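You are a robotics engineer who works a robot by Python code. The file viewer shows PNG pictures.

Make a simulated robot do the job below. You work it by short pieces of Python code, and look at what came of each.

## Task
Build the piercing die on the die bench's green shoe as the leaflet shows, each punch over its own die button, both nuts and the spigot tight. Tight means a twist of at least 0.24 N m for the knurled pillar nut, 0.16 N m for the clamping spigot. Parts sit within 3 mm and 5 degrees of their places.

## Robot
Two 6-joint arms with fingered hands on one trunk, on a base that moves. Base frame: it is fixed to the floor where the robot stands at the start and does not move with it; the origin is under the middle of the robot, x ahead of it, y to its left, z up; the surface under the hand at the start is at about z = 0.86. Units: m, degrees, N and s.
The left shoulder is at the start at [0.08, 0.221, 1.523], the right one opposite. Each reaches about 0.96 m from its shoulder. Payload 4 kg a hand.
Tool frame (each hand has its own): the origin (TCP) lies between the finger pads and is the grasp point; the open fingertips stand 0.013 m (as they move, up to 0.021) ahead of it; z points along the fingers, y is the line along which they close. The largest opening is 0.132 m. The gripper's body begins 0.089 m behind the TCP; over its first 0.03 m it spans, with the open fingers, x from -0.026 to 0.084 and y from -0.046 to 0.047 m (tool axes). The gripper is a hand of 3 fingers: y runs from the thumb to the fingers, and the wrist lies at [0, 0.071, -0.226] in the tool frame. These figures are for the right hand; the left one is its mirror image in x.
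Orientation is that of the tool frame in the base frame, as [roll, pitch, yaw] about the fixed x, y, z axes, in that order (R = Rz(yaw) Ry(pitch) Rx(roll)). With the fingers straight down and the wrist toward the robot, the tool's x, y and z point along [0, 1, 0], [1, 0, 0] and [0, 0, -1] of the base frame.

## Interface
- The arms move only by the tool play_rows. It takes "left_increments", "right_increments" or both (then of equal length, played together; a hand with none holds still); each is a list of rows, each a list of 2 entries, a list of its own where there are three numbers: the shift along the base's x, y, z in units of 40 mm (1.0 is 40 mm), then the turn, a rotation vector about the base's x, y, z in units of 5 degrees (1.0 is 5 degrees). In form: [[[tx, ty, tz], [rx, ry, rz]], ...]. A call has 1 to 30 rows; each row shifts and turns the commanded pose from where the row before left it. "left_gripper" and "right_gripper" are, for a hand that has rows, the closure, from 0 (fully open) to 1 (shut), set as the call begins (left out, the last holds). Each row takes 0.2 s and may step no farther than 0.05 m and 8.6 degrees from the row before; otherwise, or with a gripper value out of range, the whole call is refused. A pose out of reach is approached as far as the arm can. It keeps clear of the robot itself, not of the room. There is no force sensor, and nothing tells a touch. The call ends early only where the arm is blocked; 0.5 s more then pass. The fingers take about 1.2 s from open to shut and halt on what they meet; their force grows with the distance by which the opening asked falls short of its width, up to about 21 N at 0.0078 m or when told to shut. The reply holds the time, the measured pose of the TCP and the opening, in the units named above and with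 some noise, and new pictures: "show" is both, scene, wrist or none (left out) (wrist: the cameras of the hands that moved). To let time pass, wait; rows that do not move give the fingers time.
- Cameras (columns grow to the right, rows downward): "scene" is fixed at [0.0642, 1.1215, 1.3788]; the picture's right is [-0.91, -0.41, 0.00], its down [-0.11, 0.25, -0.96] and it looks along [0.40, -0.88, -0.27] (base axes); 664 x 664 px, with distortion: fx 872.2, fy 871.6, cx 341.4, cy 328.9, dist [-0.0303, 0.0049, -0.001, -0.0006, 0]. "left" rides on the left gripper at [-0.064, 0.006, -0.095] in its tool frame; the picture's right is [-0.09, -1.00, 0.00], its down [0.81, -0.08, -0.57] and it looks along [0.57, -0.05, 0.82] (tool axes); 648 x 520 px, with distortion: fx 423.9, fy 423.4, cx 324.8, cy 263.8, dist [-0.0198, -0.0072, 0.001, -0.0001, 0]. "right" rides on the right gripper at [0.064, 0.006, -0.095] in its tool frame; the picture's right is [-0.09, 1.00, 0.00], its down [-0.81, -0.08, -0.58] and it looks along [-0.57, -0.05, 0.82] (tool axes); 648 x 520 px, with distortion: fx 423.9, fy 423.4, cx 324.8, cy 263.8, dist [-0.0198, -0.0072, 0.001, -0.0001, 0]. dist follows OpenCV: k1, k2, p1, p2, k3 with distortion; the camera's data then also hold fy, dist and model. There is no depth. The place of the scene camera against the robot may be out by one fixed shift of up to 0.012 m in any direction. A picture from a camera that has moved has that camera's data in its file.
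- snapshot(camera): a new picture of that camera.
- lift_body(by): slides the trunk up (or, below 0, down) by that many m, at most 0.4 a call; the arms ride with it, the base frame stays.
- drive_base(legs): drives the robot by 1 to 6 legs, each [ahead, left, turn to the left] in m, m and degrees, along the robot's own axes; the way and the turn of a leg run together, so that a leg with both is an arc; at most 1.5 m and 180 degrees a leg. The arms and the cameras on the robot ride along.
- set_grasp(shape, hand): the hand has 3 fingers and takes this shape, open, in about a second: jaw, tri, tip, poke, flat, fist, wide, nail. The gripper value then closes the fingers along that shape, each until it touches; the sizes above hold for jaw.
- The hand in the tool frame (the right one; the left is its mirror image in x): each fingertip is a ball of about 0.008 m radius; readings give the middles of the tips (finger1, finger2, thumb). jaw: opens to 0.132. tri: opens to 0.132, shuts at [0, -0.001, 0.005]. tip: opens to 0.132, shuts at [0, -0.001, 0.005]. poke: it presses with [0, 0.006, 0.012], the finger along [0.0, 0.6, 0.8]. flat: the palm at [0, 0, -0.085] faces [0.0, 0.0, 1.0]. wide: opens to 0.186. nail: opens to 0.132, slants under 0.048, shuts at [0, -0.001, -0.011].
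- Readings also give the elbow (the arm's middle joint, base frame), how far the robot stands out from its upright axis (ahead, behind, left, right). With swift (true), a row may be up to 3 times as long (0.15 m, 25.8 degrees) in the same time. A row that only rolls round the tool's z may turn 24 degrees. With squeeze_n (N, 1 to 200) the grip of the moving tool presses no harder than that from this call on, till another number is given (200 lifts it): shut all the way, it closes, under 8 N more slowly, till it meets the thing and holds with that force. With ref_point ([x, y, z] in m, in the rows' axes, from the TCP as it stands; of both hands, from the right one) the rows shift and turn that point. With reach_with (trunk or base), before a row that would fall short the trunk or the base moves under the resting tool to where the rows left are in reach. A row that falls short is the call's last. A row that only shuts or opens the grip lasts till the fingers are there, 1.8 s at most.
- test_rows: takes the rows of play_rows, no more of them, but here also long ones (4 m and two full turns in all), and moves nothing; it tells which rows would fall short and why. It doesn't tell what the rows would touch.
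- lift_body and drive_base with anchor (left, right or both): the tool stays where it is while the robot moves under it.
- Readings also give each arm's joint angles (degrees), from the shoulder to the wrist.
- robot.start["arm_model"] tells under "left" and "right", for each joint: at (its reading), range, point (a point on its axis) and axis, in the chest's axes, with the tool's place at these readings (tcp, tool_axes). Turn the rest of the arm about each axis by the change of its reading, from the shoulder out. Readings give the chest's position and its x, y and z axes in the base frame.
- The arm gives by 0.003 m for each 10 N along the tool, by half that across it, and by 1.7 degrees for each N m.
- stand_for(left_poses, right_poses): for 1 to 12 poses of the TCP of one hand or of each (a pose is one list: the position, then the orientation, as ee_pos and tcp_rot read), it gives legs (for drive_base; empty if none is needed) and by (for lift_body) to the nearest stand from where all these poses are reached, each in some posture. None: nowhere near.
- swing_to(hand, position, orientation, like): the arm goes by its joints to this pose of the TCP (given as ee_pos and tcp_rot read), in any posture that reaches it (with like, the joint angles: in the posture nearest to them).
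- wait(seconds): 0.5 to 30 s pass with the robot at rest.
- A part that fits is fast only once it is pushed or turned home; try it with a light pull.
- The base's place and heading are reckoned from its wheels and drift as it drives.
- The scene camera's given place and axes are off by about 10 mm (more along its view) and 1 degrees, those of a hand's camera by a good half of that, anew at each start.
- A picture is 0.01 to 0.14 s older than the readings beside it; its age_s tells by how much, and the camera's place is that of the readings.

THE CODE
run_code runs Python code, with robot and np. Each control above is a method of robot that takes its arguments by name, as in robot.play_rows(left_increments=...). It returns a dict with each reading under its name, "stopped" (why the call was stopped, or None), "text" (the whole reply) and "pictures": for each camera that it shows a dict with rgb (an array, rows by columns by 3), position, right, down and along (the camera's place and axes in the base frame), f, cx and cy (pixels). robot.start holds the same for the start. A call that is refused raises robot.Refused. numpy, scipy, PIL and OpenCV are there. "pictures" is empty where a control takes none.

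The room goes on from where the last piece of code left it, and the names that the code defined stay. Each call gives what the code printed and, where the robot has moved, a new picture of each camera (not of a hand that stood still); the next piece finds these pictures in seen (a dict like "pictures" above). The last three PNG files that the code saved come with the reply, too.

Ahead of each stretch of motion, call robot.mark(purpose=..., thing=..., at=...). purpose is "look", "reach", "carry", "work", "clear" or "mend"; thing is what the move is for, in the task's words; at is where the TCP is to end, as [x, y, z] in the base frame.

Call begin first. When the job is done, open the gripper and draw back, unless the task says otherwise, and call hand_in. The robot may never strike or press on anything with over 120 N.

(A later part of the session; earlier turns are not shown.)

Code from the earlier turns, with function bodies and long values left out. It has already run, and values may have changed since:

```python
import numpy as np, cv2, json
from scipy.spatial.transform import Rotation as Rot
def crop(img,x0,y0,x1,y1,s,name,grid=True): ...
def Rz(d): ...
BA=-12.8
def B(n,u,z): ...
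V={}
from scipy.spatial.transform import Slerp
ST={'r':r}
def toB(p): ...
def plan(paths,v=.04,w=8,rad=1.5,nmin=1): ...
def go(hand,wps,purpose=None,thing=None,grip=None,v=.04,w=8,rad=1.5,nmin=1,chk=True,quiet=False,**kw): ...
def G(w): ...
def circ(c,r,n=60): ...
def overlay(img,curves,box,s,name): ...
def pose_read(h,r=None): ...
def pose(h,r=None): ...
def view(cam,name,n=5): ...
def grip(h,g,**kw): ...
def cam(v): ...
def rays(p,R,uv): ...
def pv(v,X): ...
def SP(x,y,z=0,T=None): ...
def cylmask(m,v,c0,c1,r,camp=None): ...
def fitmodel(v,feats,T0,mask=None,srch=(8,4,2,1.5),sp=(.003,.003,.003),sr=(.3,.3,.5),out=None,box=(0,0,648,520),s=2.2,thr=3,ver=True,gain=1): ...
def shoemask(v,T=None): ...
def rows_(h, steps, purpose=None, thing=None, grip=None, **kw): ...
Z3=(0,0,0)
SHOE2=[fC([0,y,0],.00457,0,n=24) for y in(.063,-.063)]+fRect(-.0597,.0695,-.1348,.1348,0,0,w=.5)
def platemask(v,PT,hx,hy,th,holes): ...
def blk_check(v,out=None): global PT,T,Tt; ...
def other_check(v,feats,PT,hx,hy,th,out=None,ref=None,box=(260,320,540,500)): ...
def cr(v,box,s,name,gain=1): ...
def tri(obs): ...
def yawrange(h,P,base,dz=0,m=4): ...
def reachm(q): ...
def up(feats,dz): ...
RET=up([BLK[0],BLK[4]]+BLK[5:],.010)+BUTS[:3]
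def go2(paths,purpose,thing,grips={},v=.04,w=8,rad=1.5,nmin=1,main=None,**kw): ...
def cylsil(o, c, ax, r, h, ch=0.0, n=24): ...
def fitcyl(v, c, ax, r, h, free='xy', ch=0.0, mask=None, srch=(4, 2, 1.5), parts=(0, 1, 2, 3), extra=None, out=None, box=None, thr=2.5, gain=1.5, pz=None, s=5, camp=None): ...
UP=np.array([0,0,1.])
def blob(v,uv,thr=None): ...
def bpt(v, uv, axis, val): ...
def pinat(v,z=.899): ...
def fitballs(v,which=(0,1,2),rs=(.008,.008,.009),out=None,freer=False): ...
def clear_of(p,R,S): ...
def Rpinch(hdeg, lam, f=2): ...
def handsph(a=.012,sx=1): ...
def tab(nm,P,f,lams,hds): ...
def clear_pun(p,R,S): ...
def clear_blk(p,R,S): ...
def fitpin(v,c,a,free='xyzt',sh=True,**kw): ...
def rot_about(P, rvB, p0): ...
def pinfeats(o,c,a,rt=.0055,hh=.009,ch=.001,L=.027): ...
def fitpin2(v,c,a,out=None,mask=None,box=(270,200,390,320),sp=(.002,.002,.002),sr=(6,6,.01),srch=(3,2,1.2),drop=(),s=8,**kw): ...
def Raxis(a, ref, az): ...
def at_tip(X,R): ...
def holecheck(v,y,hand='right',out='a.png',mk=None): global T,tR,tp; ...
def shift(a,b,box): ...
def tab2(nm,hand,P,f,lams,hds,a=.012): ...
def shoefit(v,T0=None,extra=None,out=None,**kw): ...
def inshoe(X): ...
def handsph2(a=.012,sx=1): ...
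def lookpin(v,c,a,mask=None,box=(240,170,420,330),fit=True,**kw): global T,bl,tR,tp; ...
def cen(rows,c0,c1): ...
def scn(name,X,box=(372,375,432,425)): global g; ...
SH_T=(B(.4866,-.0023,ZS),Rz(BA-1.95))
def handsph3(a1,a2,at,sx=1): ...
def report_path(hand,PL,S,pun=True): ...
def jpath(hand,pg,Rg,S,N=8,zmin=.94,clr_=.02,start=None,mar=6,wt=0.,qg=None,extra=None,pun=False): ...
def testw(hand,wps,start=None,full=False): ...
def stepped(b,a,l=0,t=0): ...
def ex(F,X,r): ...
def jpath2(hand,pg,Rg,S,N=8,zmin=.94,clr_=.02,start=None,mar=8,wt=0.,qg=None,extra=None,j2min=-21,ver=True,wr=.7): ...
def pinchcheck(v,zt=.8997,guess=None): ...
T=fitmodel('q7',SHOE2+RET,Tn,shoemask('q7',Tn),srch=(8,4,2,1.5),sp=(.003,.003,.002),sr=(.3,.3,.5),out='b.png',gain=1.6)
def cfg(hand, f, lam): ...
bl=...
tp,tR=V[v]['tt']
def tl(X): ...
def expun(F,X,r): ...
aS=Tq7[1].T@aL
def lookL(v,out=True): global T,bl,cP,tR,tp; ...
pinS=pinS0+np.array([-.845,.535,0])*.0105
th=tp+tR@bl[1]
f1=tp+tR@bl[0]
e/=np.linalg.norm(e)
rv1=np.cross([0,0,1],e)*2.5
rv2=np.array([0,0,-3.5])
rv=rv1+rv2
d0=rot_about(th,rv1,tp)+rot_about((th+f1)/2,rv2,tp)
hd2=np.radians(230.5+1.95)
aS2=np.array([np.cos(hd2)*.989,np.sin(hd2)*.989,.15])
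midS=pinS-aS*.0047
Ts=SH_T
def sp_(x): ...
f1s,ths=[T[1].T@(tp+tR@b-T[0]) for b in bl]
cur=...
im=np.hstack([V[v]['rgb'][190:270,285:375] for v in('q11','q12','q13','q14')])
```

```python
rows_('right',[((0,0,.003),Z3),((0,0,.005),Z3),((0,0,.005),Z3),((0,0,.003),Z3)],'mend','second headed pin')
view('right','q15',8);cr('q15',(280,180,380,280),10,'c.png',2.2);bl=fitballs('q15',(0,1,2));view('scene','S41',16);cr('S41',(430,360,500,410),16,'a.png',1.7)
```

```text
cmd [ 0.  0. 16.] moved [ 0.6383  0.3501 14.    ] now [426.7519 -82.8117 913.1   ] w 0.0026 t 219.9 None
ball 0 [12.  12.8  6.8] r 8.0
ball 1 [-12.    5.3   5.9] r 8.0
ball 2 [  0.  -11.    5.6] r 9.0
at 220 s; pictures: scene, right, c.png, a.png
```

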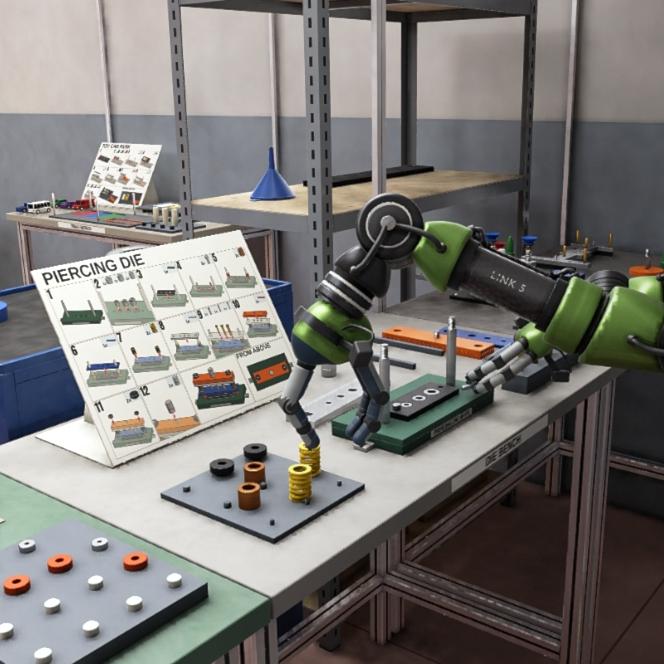

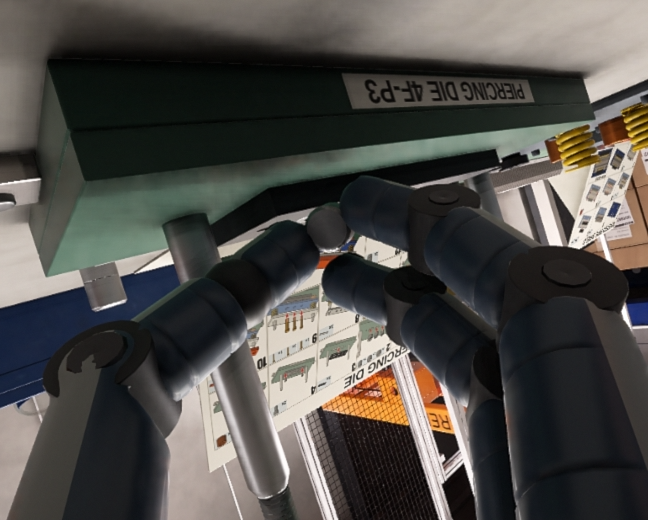

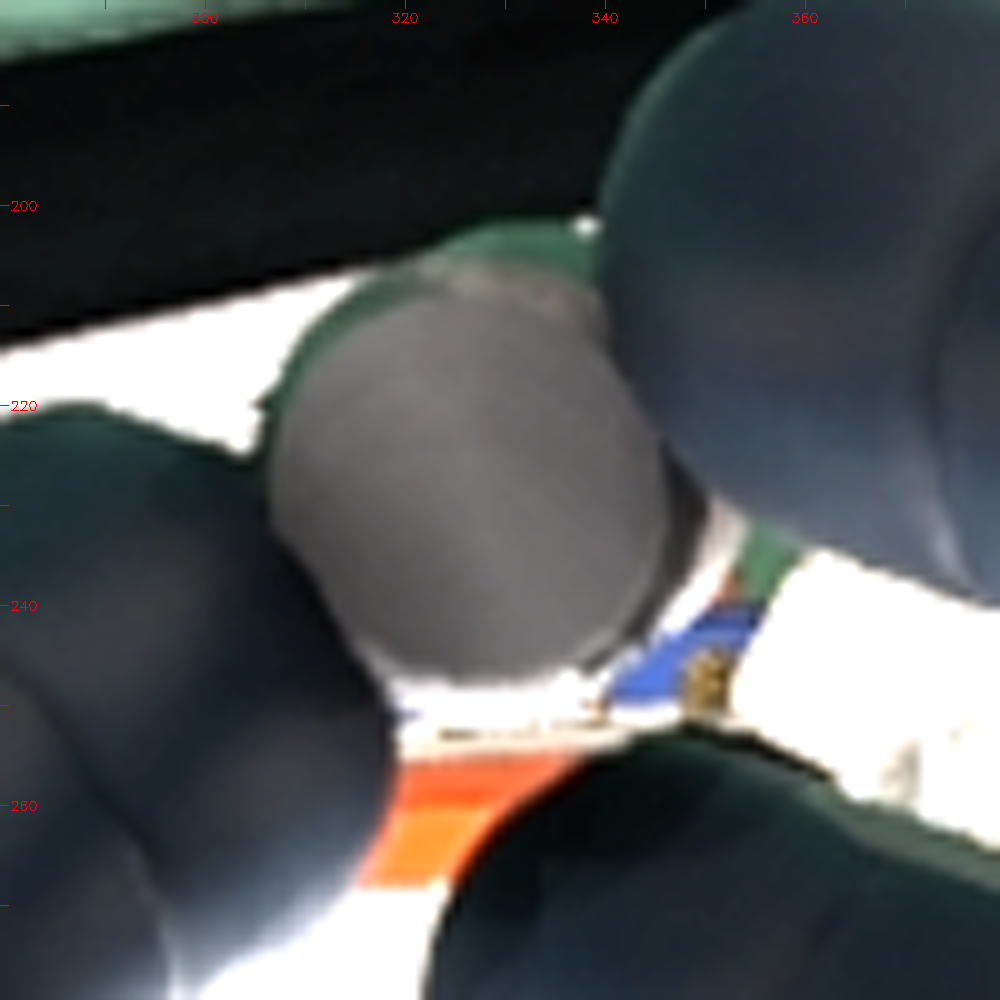

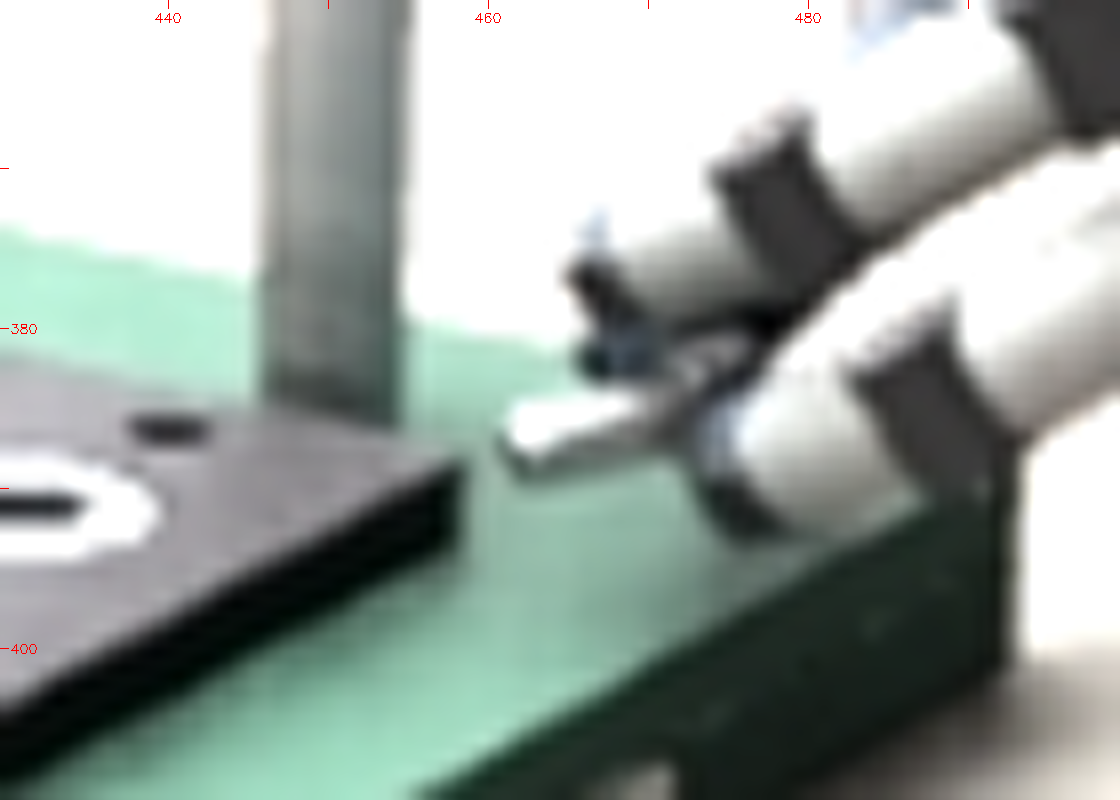

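```python
v='q15';tp,tR=V[v]['tt'];o,Rc=cam(v)
def ray(v,uv): d=rays(V[v],cam(v)[1],uv)[0];return d/np.linalg.norm(d)
Cp=tp+tR@((bl[0]+bl[2])/2);Dp=np.linalg.norm(Cp-o)
top=o+ray(v,(326,227.7))*(Dp-.003);bot=o+ray(v,(332.8,223.6))*(Dp-.003+.0088);a=(top-bot)/np.linalg.norm(top-bot)
e=tR@(bl[0]-bl[2]);e/=np.linalg.norm(e)
print('axis B',toB(a),'heading',np.degrees(np.arctan2(*toB(a)[1::-1]))%360,'skew',np.degrees(a@e),'tool',tR.T@a,tR.T@(top-tp)*1000)
m15=np.ones((520,648),np.uint8);cv2.fillPoly(m15,[np.array([(298,222),(310,205),(322,196),(336,196),(337,210),(342,220),(348,229),(358,235),(345,254),(322,254),(316,240),(308,229)])],0)
c15,a15=fitpin2(v,top,a,out='c.png',mask=m15,sp=(.001,.001,.0005),srch=(2,1.5,1.2),rt=.0053,box=(285,185,375,265),s=11)
cur=[(pv('S41',np.array([top-a*s for s in(0,.009,.018,.027)]))+[-1.1,.5],(255,0,0)),(pv('S41',np.array([tp+tR@b for b in bl]))+[-1.1,.5],(0,200,255))]
overlay(np.clip(V['S41']['rgb']*1.5,0,255).astype(np.uint8),cur,(450,368,495,400),25,'a.png')
```

```text
axis B [-0.6197 -0.777   0.1107] heading 231.42573795093637 skew -0.7505729239666705 tool [ 0.393  -0.1706 -0.9036] [7.9673 0.8639 3.8557]
q15 shift mm [ 0.0008 -0.0304  0.0399] rot deg [0.2478 0.6446 0.    ]
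    [('top', 16, 29, -0.04), ('chamf', 8, 9, -0.04), ('under', 7, 9, 0.35), ('l[-5. -5. -5.]', 8, 8, -0.05), ('l[ 2.  6. -5.]', 8, 8, 0.06), ('l[ -3.  -3. -17.]', 9, 20, 0.0), ('l[  1.   4. -17.]', 5, 17, 0.15), ('tip', 1, 1, -0.17)]
q15 top B [423.9696 -81.0999 905.4356] axis B [-0.6523 -0.7431  0.1494] | tool top [7.6272 0.6548 3.6721] axis [ 0.3714 -0.1164 -0.9212] tip [-2.3998  3.7986 28.5433]
at 220 s; pictures: c.png, a.png
```

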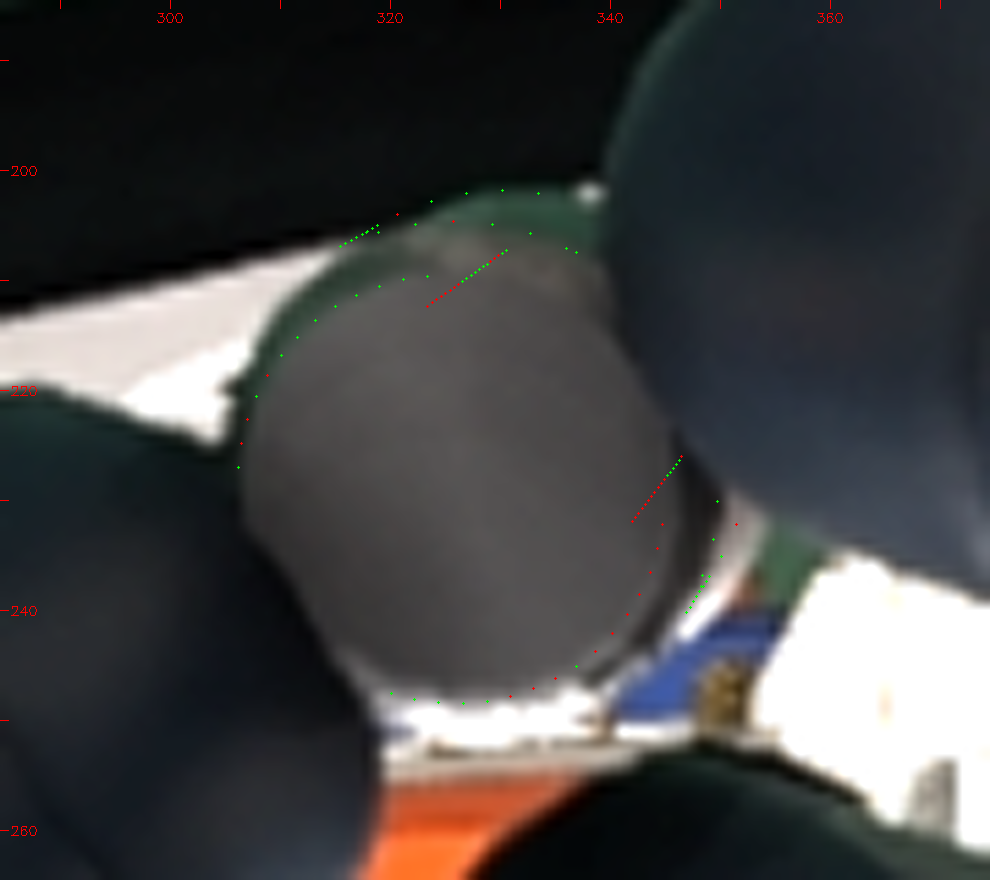

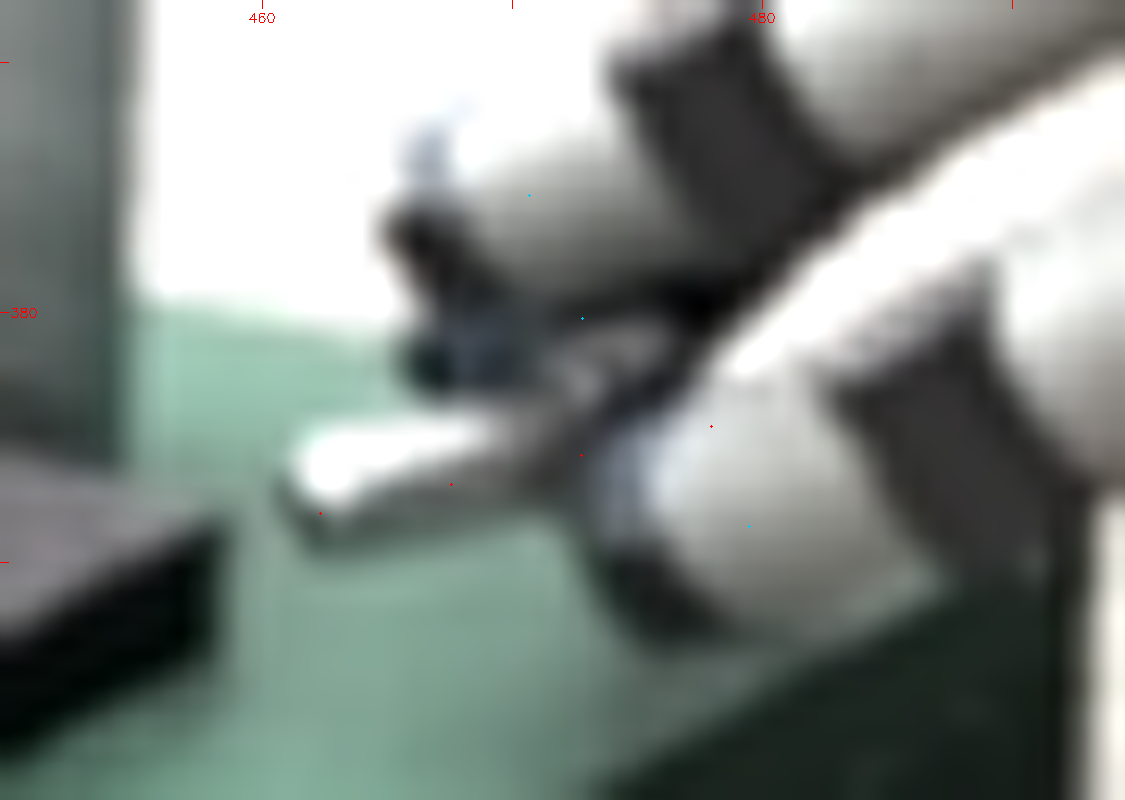

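```python
pin_a=np.array([.393,-.1706,-.9036]);pin_a/=np.linalg.norm(pin_a);pin_top=np.array([7.97,.86,3.86])/1000;pin_tip=pin_top-pin_a*.027
T=(B(.4850,-.0028,.8843),Rz(BA-1.95));H2=SP(0,-.063,.010,T)
Sh=handsph3(.0128,.0053,.011);p0,R0c=pose('right')
for az in(75,85,95):
    Rf=Raxis(pin_a,[0,0,-1],az);sl=Slerp([0,1],Rot.from_matrix([R0c,Rf]))
    W=[at_tip(B(.448,-.052,.906),sl(.3).as_matrix()),at_tip(B(.462,-.050,.906),sl(.65).as_matrix()),at_tip(H2+B(-.004,.004,.008),sl(.95).as_matrix()),at_tip(H2+UP*.005,Rf)]
    PL=plan({'right':W},.012,6,1.2);print(az);report_path('right',PL,Sh,False);print([int(clear_of(p,R,Sh)[1]) for p,R in PL['right']],clear_of(*at_tip(H2-UP*.006,Rf),handsph2(.016)))
print(testw('right',W))
```

```text
75
right 16 margins [44, 43, 41, 40, 40, 41, 42, 41, 36, 33, 29, 27, 25, 24, 23, 23, 23] end [ -24.   30.    0.   57.  -54.  -92. -114.]
pil [30, 29, 26, 22, 18, 13, 7, 0, -9, -15, -12, -4, 4, 11, 15, 16, 16]
zmin [0.892, 0.897, 0.9, 0.903, 0.906, 0.909, 0.911, 0.913, 0.914, 0.916, 0.918, 0.918, 0.917, 0.915, 0.913, 0.91, 0.908]
max joint step [2. 4. 0. 7. 2. 7. 4.] j6 [-33. -37. -43. -51. -57. -64. -69. -74. -79. -82. -86. -88. -90. -91. -92. -92. -92.]
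[33, 33, 34, 34, 36, 37, 38, 39, 39, 39, 39, 39, 39, 36, 32, 30, 30] (np.float64(0.015095148196910548), np.int64(30), np.float64(0.895387277895449))
85
right 16 margins [44, 43, 41, 41, 40, 41, 42, 44, 41, 37, 34, 32, 31, 30, 29, 29, 29] end [ -25.   25.    0.   65.  -54.  -86. -122.]
pil [30, 29, 25, 21, 17, 12, 5, -3, -11, -14, -8, 1, 9, 15, 18, 18, 18]
zmin [0.892, 0.897, 0.899, 0.902, 0.906, 0.908, 0.91, 0.912, 0.914, 0.916, 0.917, 0.918, 0.917, 0.915, 0.913, 0.91, 0.908]
max joint step [2. 3. 0. 6. 3. 6. 5.] j6 [-33. -36. -42. -49. -55. -61. -66. -70. -74. -78. -81. -83. -84. -85. -86. -86. -86.]
[33, 33, 34, 34, 36, 37, 38, 39, 39, 39, 39, 39, 39, 34, 30, 30, 30] (np.float64(0.018223192279050365), np.int64(30), np.float64(0.895387277895449))
95
right 17 margins [44, 43, 42, 41, 40, 41, 41, 43, 44, 44, 41, 39, 38, 36, 36, 35, 35, 35] end [ -25.   21.    0.   71.  -53.  -80. -130.]
pil [30, 29, 25, 21, 17, 12, 6, -2, -10, -14, -8, -1, 7, 15, 19, 20, 19, 17]
zmin [0.892, 0.897, 0.899, 0.902, 0.905, 0.907, 0.909, 0.911, 0.913, 0.914, 0.916, 0.917, 0.918, 0.917, 0.915, 0.913, 0.91, 0.908]
max joint step [2. 3. 0. 5. 2. 5. 5.] j6 [-33. -36. -41. -46. -51. -56. -61. -65. -68. -71. -74. -76. -77. -79. -79. -80. -80. -80.]
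[33, 33, 34, 34, 36, 37, 38, 39, 39, 39, 39, 39, 39, 37, 32, 30, 0, 0] (np.float64(0.019388138094249004), np.int64(0), np.float64(0.895387277895449))
every row is in reach
at 220 s; pictures: scene
```

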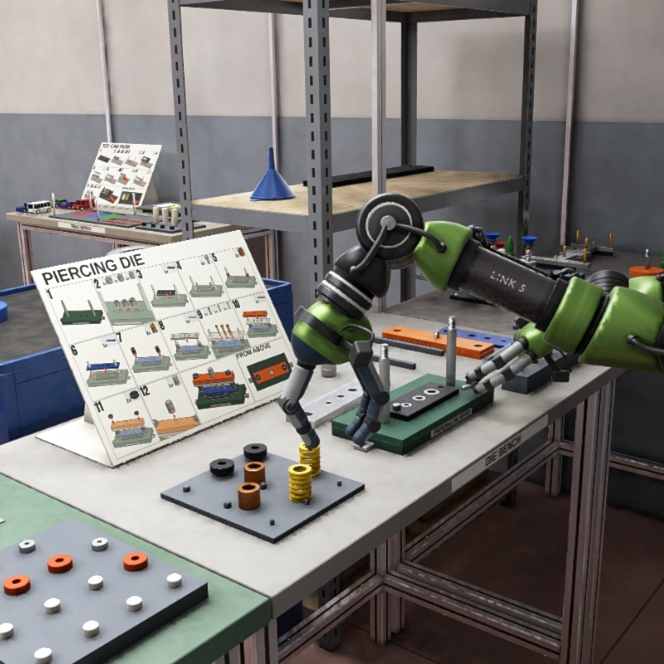

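```python
az=88
Rf=Raxis(pin_a,[0,0,-1],az);sl=Slerp([0,1],Rot.from_matrix([R0c,Rf]))
W=[at_tip(B(.440,-.046,.905),sl(.28).as_matrix()),at_tip(B(.442,-.034,.905),sl(.58).as_matrix()),at_tip(B(.464,-.042,.905),sl(.84).as_matrix()),at_tip(H2+B(-.003,.004,.007),sl(.98).as_matrix()),at_tip(H2+UP*.005,Rf)]
PL=plan({'right':W},.012,6,1.2);report_path('right',PL,Sh,False)
print([round(float((p+R@pin_tip)[2]),3) for p,R in PL['right']])
if min(clear_of(p,R,Sh)[0] for p,R in PL['right'])>.014:
    go('right',W,'carry','second headed pin',v=.012,w=6,rad=1.2)
    view('right','q16',8);cr('q16',(280,180,380,280),10,'c.png',1.5);bl=fitballs('q16',(0,1,2));view('scene','S42',16);cr('S42',(410,350,480,400),16,'a.png',1.5)
```

```text
right 17 margins [44, 43, 41, 40, 40, 40, 41, 42, 42, 38, 36, 33, 32, 31, 30, 30, 30, 31] end [ -25.   24.    0.   67.  -54.  -84. -124.]
pil [30, 29, 28, 26, 23, 19, 14, 9, 7, 7, 8, 11, 16, 22, 26, 24, 20, 19]
zmin [0.892, 0.897, 0.899, 0.902, 0.904, 0.907, 0.909, 0.911, 0.912, 0.914, 0.916, 0.917, 0.918, 0.918, 0.916, 0.913, 0.91, 0.908]
max joint step [2. 3. 0. 6. 2. 6. 4.] j6 [-33. -36. -42. -48. -54. -59. -64. -69. -73. -77. -79. -82. -83. -84. -85. -85. -85. -84.]
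[0.902, 0.902, 0.903, 0.903, 0.904, 0.905, 0.905, 0.904, 0.904, 0.905, 0.905, 0.905, 0.904, 0.904, 0.904, 0.902, 0.901, 0.899]
at 220 s; pictures: none, as the robot has not moved
```

```python
W=[at_tip(B(.436,-.042,.905),sl(.26).as_matrix()),at_tip(B(.437,-.022,.905),sl(.56).as_matrix()),at_tip(B(.463,-.036,.905),sl(.83).as_matrix()),at_tip(H2+B(-.003,.004,.007),sl(.98).as_matrix()),at_tip(H2+UP*.005,Rf)]
PL=plan({'right':W},.013,6,1.2);report_path('right',PL,Sh,False)
if min(clear_of(p,R,Sh)[0] for p,R in PL['right'])>.013:
    go('right',W,'carry','second headed pin',v=.013,w=6,rad=1.2)
    view('right','q16',8);cr('q16',(280,180,380,280),10,'c.png',1.5);bl=fitballs('q16',(0,1,2));view('scene','S42',16);cr('S42',(410,350,480,400),16,'a.png',1.5)
```

```text
right 17 margins [44, 43, 41, 40, 40, 40, 41, 43, 41, 38, 35, 33, 31, 30, 30, 30, 30, 31] end [ -25.   24.    0.   67.  -54.  -84. -124.]
pil [30, 30, 29, 28, 26, 22, 17, 15, 16, 18, 19, 20, 23, 27, 30, 26, 20, 19]
zmin [0.892, 0.897, 0.899, 0.902, 0.904, 0.907, 0.909, 0.91, 0.912, 0.914, 0.916, 0.917, 0.918, 0.918, 0.916, 0.913, 0.91, 0.908]
max joint step [2. 3. 0. 5. 2. 6. 4.] j6 [-33. -36. -42. -48. -54. -60. -65. -70. -74. -77. -80. -82. -84. -85. -85. -85. -85. -84.]
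right B [ 0.4868 -0.0587  0.9277] byaw 242.26 z [-0.0135 -0.4255 -0.9048] w 0.0026 [-24.7, 24.3, 0.0, 66.1, -54.1, -83.6, -123.5]
t 223.8 stopped None base [-0.1343, -0.0229, -0.9] chest z 1.4818
  err mm [-0.3403 -0.7052  0.9227] deg [ 0.1347 -0.1543 -0.0624]
ball 0 [12.  12.7  6.2] r 8.0
ball 1 [-12.    5.4   6.1] r 8.0
ball 2 [  0.  -10.9   5.6] r 9.0
at 224 s; pictures: scene, right, c.png, a.png
```

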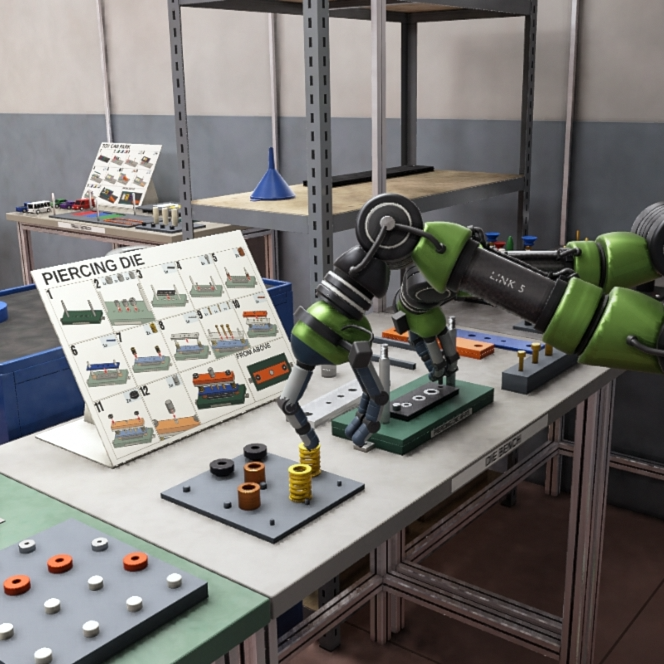

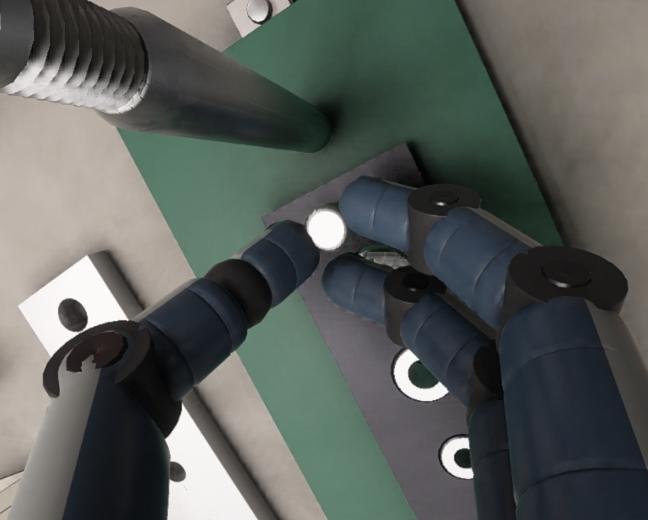

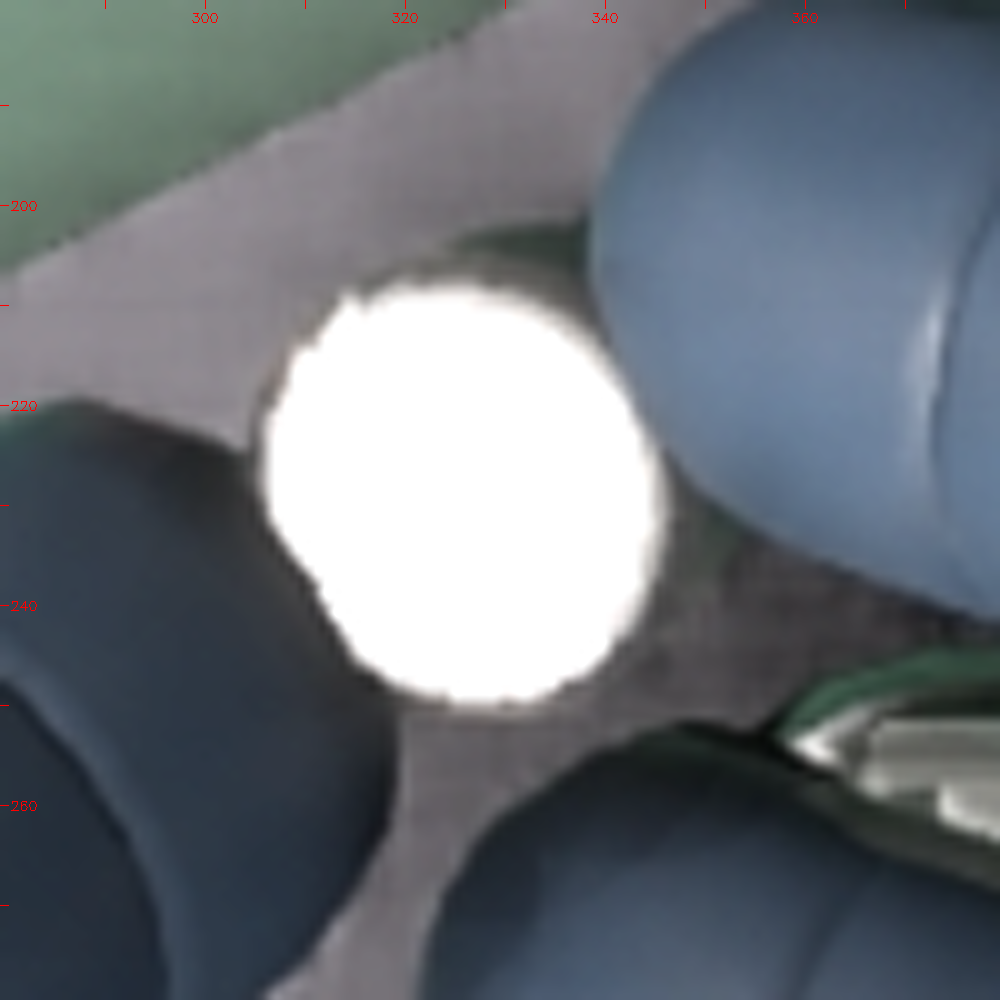

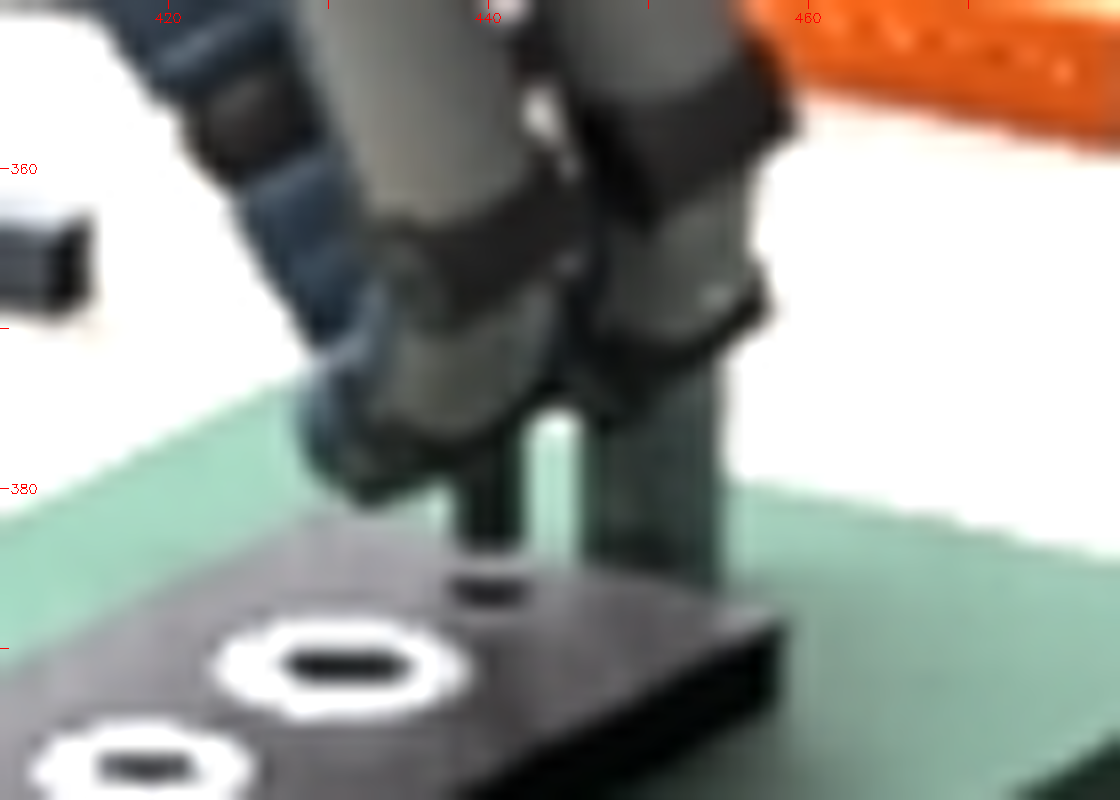

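```python
def holecheck2(v,out='a.png'):
    global T,tp,tR
    tp,tR=V[v]['tt'];m=shoemask(v,T);cylmask(m,v,tp+tR@pin_top,tp+tR@pin_tip,.0075)
    T=fitmodel(v,SHOE2[2:]+RET,T,m,srch=(8,4,2,1.5),sp=(.003,.003,.002),sr=(.3,.3,.5),out=out,gain=1.6)
    d=T[1].T@(tp+tR@pin_tip-SP(0,-.063,.01,T));print('tip-hole mm',d*1000,'axis',np.degrees(T[1].T@tR@pin_a)[:2]);return d
d=holecheck2('q16')
g=V['S42']['rgb'].astype(float).mean(2);print(cen((380,382),436,444),cen((386,387),435,445))
```

```text
q16 shift mm [-0.1701 -1.5746  1.5319] rot deg [ 0.0538  0.0478 -0.0129]
    [('l[-60.   0.   0.]', 14, 14, -0.12), ('l[70.  0.  0.]', 25, 25, -0.04), ('l[   5. -135.    0.]', 5, 5, 0.49), ('l[-28.   0.   0.]', 2, 2, 0.53), ('l[28.  0.  0.]', 20, 21, 0.06), ('l[  0. -75.   0.]', 11, 11, 0.01)]
tip-hole mm [-0.0976  0.9573  4.4176] axis [-0.1628 -0.1157]
(440.2003155092516, array([ 98., 111.,  58.,  22.,  18.,  16.,  49., 123., 133.])) (439.90208892519547, array([108., 102.,  91.,  59.,  39.,  36.,  39.,  53.,  78.,  88.,  86.]))
at 224 s; pictures: a.png
```

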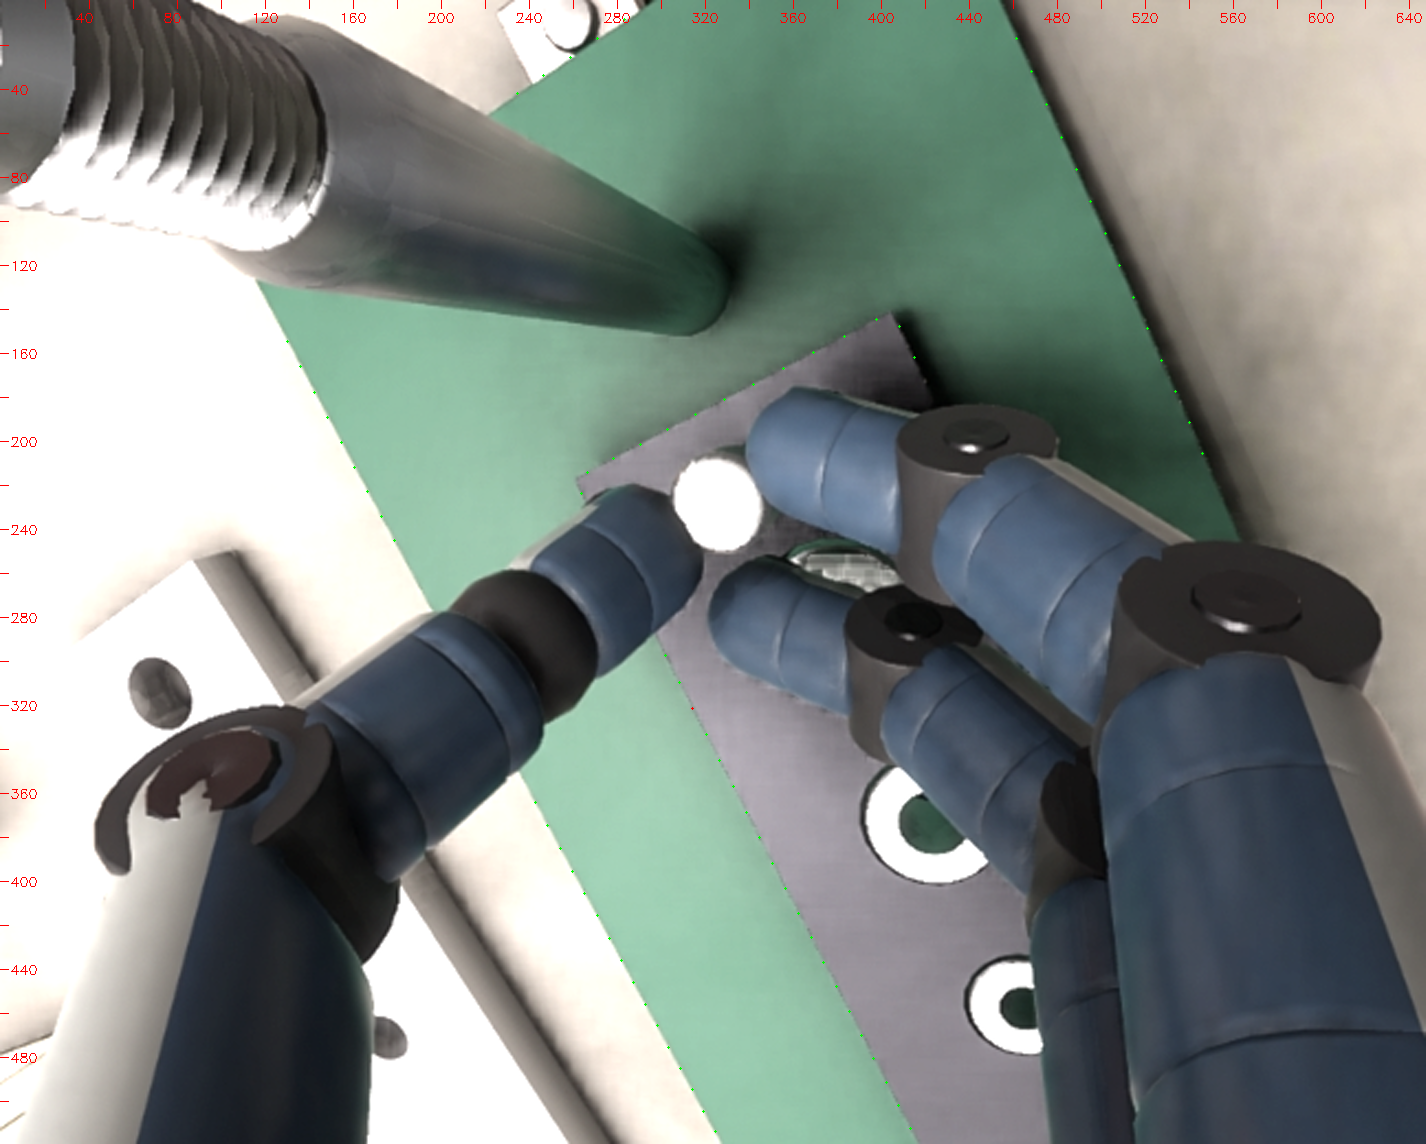

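```python
rows_('right',[((.0003,-.0008,-.0005),Z3),((0,0,-.002),Z3),((0,0,-.002),Z3),((0,0,-.002),Z3),((0,0,-.0025),Z3),((0,0,-.0025),Z3)],'carry','second headed pin')
view('right','q17',6);d=holecheck2('q17',None);view('scene','S43',16);cr('S43',(410,350,480,400),16,'a.png',1.5);cr('q17',(280,180,380,280),10,'c.png',1.2)
```

```text
cmd [  0.3  -0.8 -11.5] moved [  1.8926  -1.1082 -11.4   ] now [487.8501 -59.7012 915.7   ] w 0.0026 t 225.4 None
q17 shift mm [ 0.1297  1.915  -0.8453] rot deg [ 0.1643  0.0819 -0.1279]
    [('l[-60.   0.   0.]', 14, 14, -0.08), ('l[70.  0.  0.]', 24, 24, -0.04), ('l[   5. -135.    0.]', 3, 3, 0.25), ('l[-28.   0.   0.]', 2, 2, 0.29), ('l[28.  0.  0.]', 14, 18, 0.14), ('l[  0. -75.   0.]', 10, 11, -0.0), ('c[ 0.  0. 10.]', 2, 2, -0.1)]
tip-hole mm [ 1.3763 -0.3825 -6.461 ] axis [-0.2264  0.0361]
at 225 s; pictures: scene, right, a.png, c.png
```

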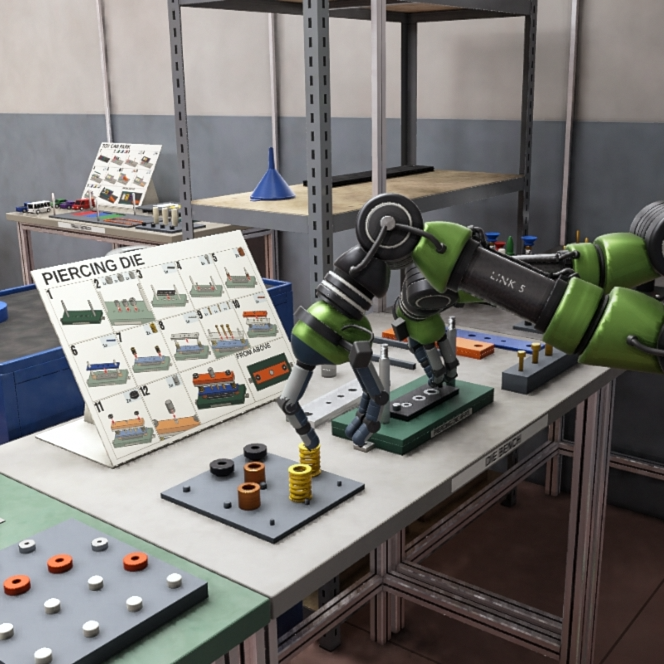

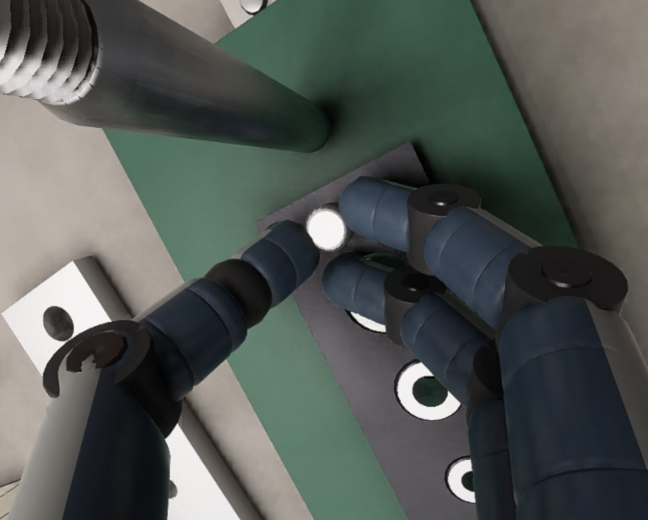

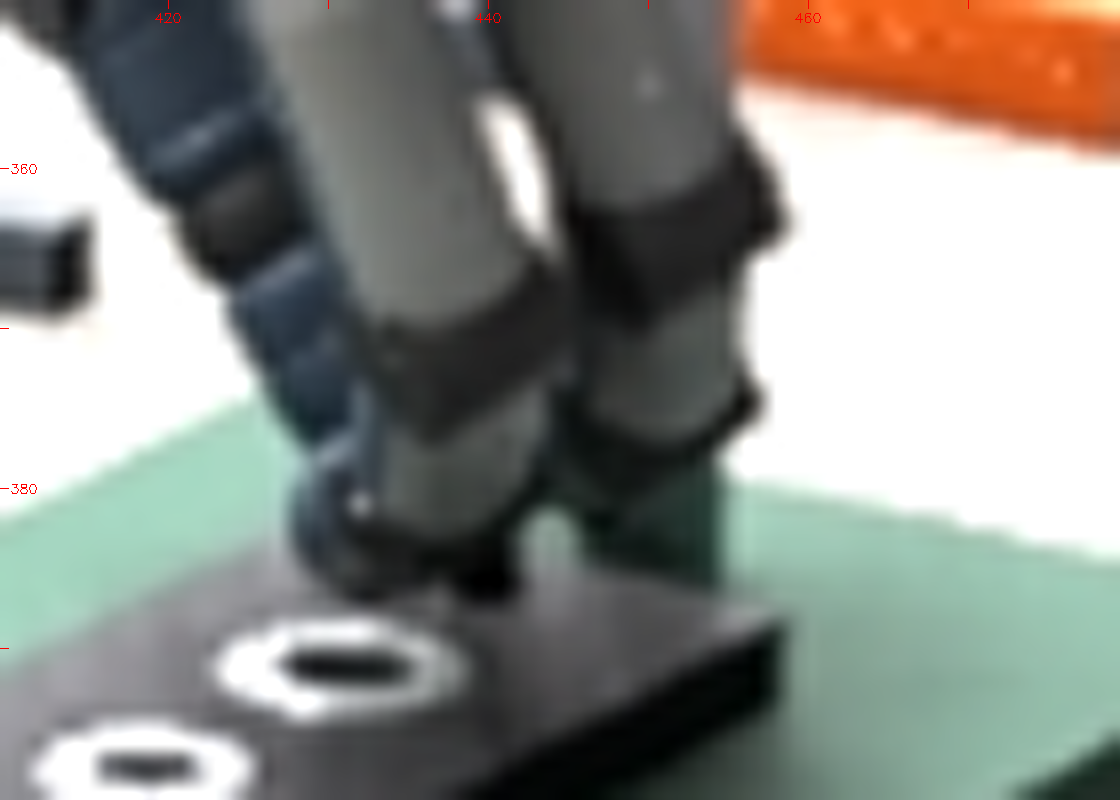

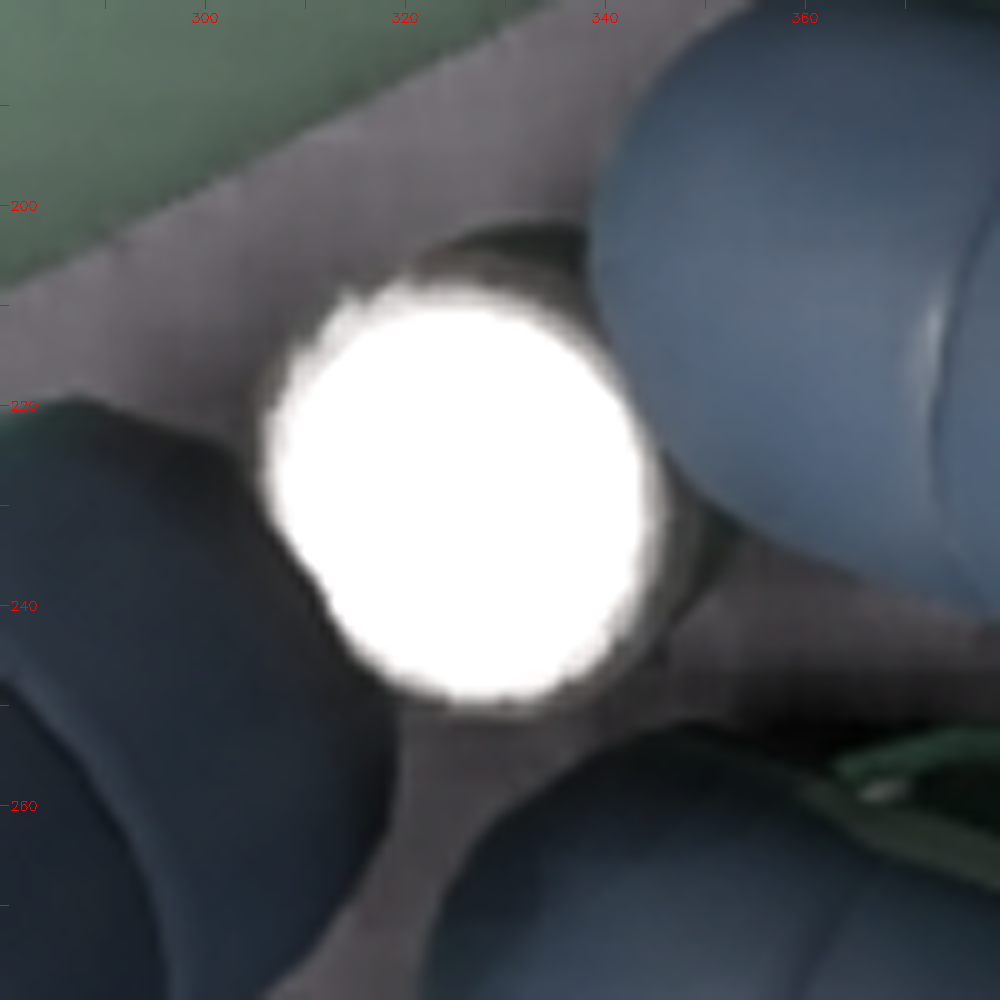

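```python
robot.mark(purpose='clear',thing='second headed pin',at=[float(x) for x in pose_read('right')[0]])
grip('right',G(.017),squeeze_n=200)
view('right','q18',6);view('scene','S44',12);cr('S44',(410,350,480,400),16,'a.png',1.5)
tp,tR=V['q18']['tt'];m=shoemask('q18',T);cylmask(m,'q18',SP(0,-.063,.01,T),SP(0,-.063,.02,T),.008)
T=fitmodel('q18',SHOE2[2:]+RET,T,m,srch=(4,2,1.5),sp=(.003,.003,.002),sr=(.3,.3,.5))
overlay(np.clip(V['q18']['rgb']*1.3,0,255).astype(np.uint8),[(pv('q18',circ(SP(0,-.063,.019,T),.0055,40)),(255,0,0)),(pv('q18',circ(SP(0,-.063,.010,T),.0065,40)),(0,255,0))],(280,170,390,280),9,'c.png')
```

```text
w 0.0161 [[0.0123, 0.0171, 0.0052], [-0.0118, 0.0148, 0.0039], [-0.0002, -0.018, 0.0049]] None 227.1
q18 shift mm [-0.18   -0.0782  0.4225] rot deg [0.0418 0.1122 0.0311]
    [('l[-60.   0.   0.]', 13, 13, 0.07), ('l[70.  0.  0.]', 25, 25, 0.06), ('l[   5. -135.    0.]', 4, 4, 0.26), ('l[-28.   0.   0.]', 2, 2, 0.39), ('l[28.  0.  0.]', 17, 18, 0.03), ('l[  0. -75.   0.]', 9, 10, -0.29), ('c[ 0. 36. 10.]', 9, 9, -0.17), ('c[ 0.  0. 10.]', 26, 26, 0.07)]
at 227 s; pictures: scene, right, a.png, c.png
```

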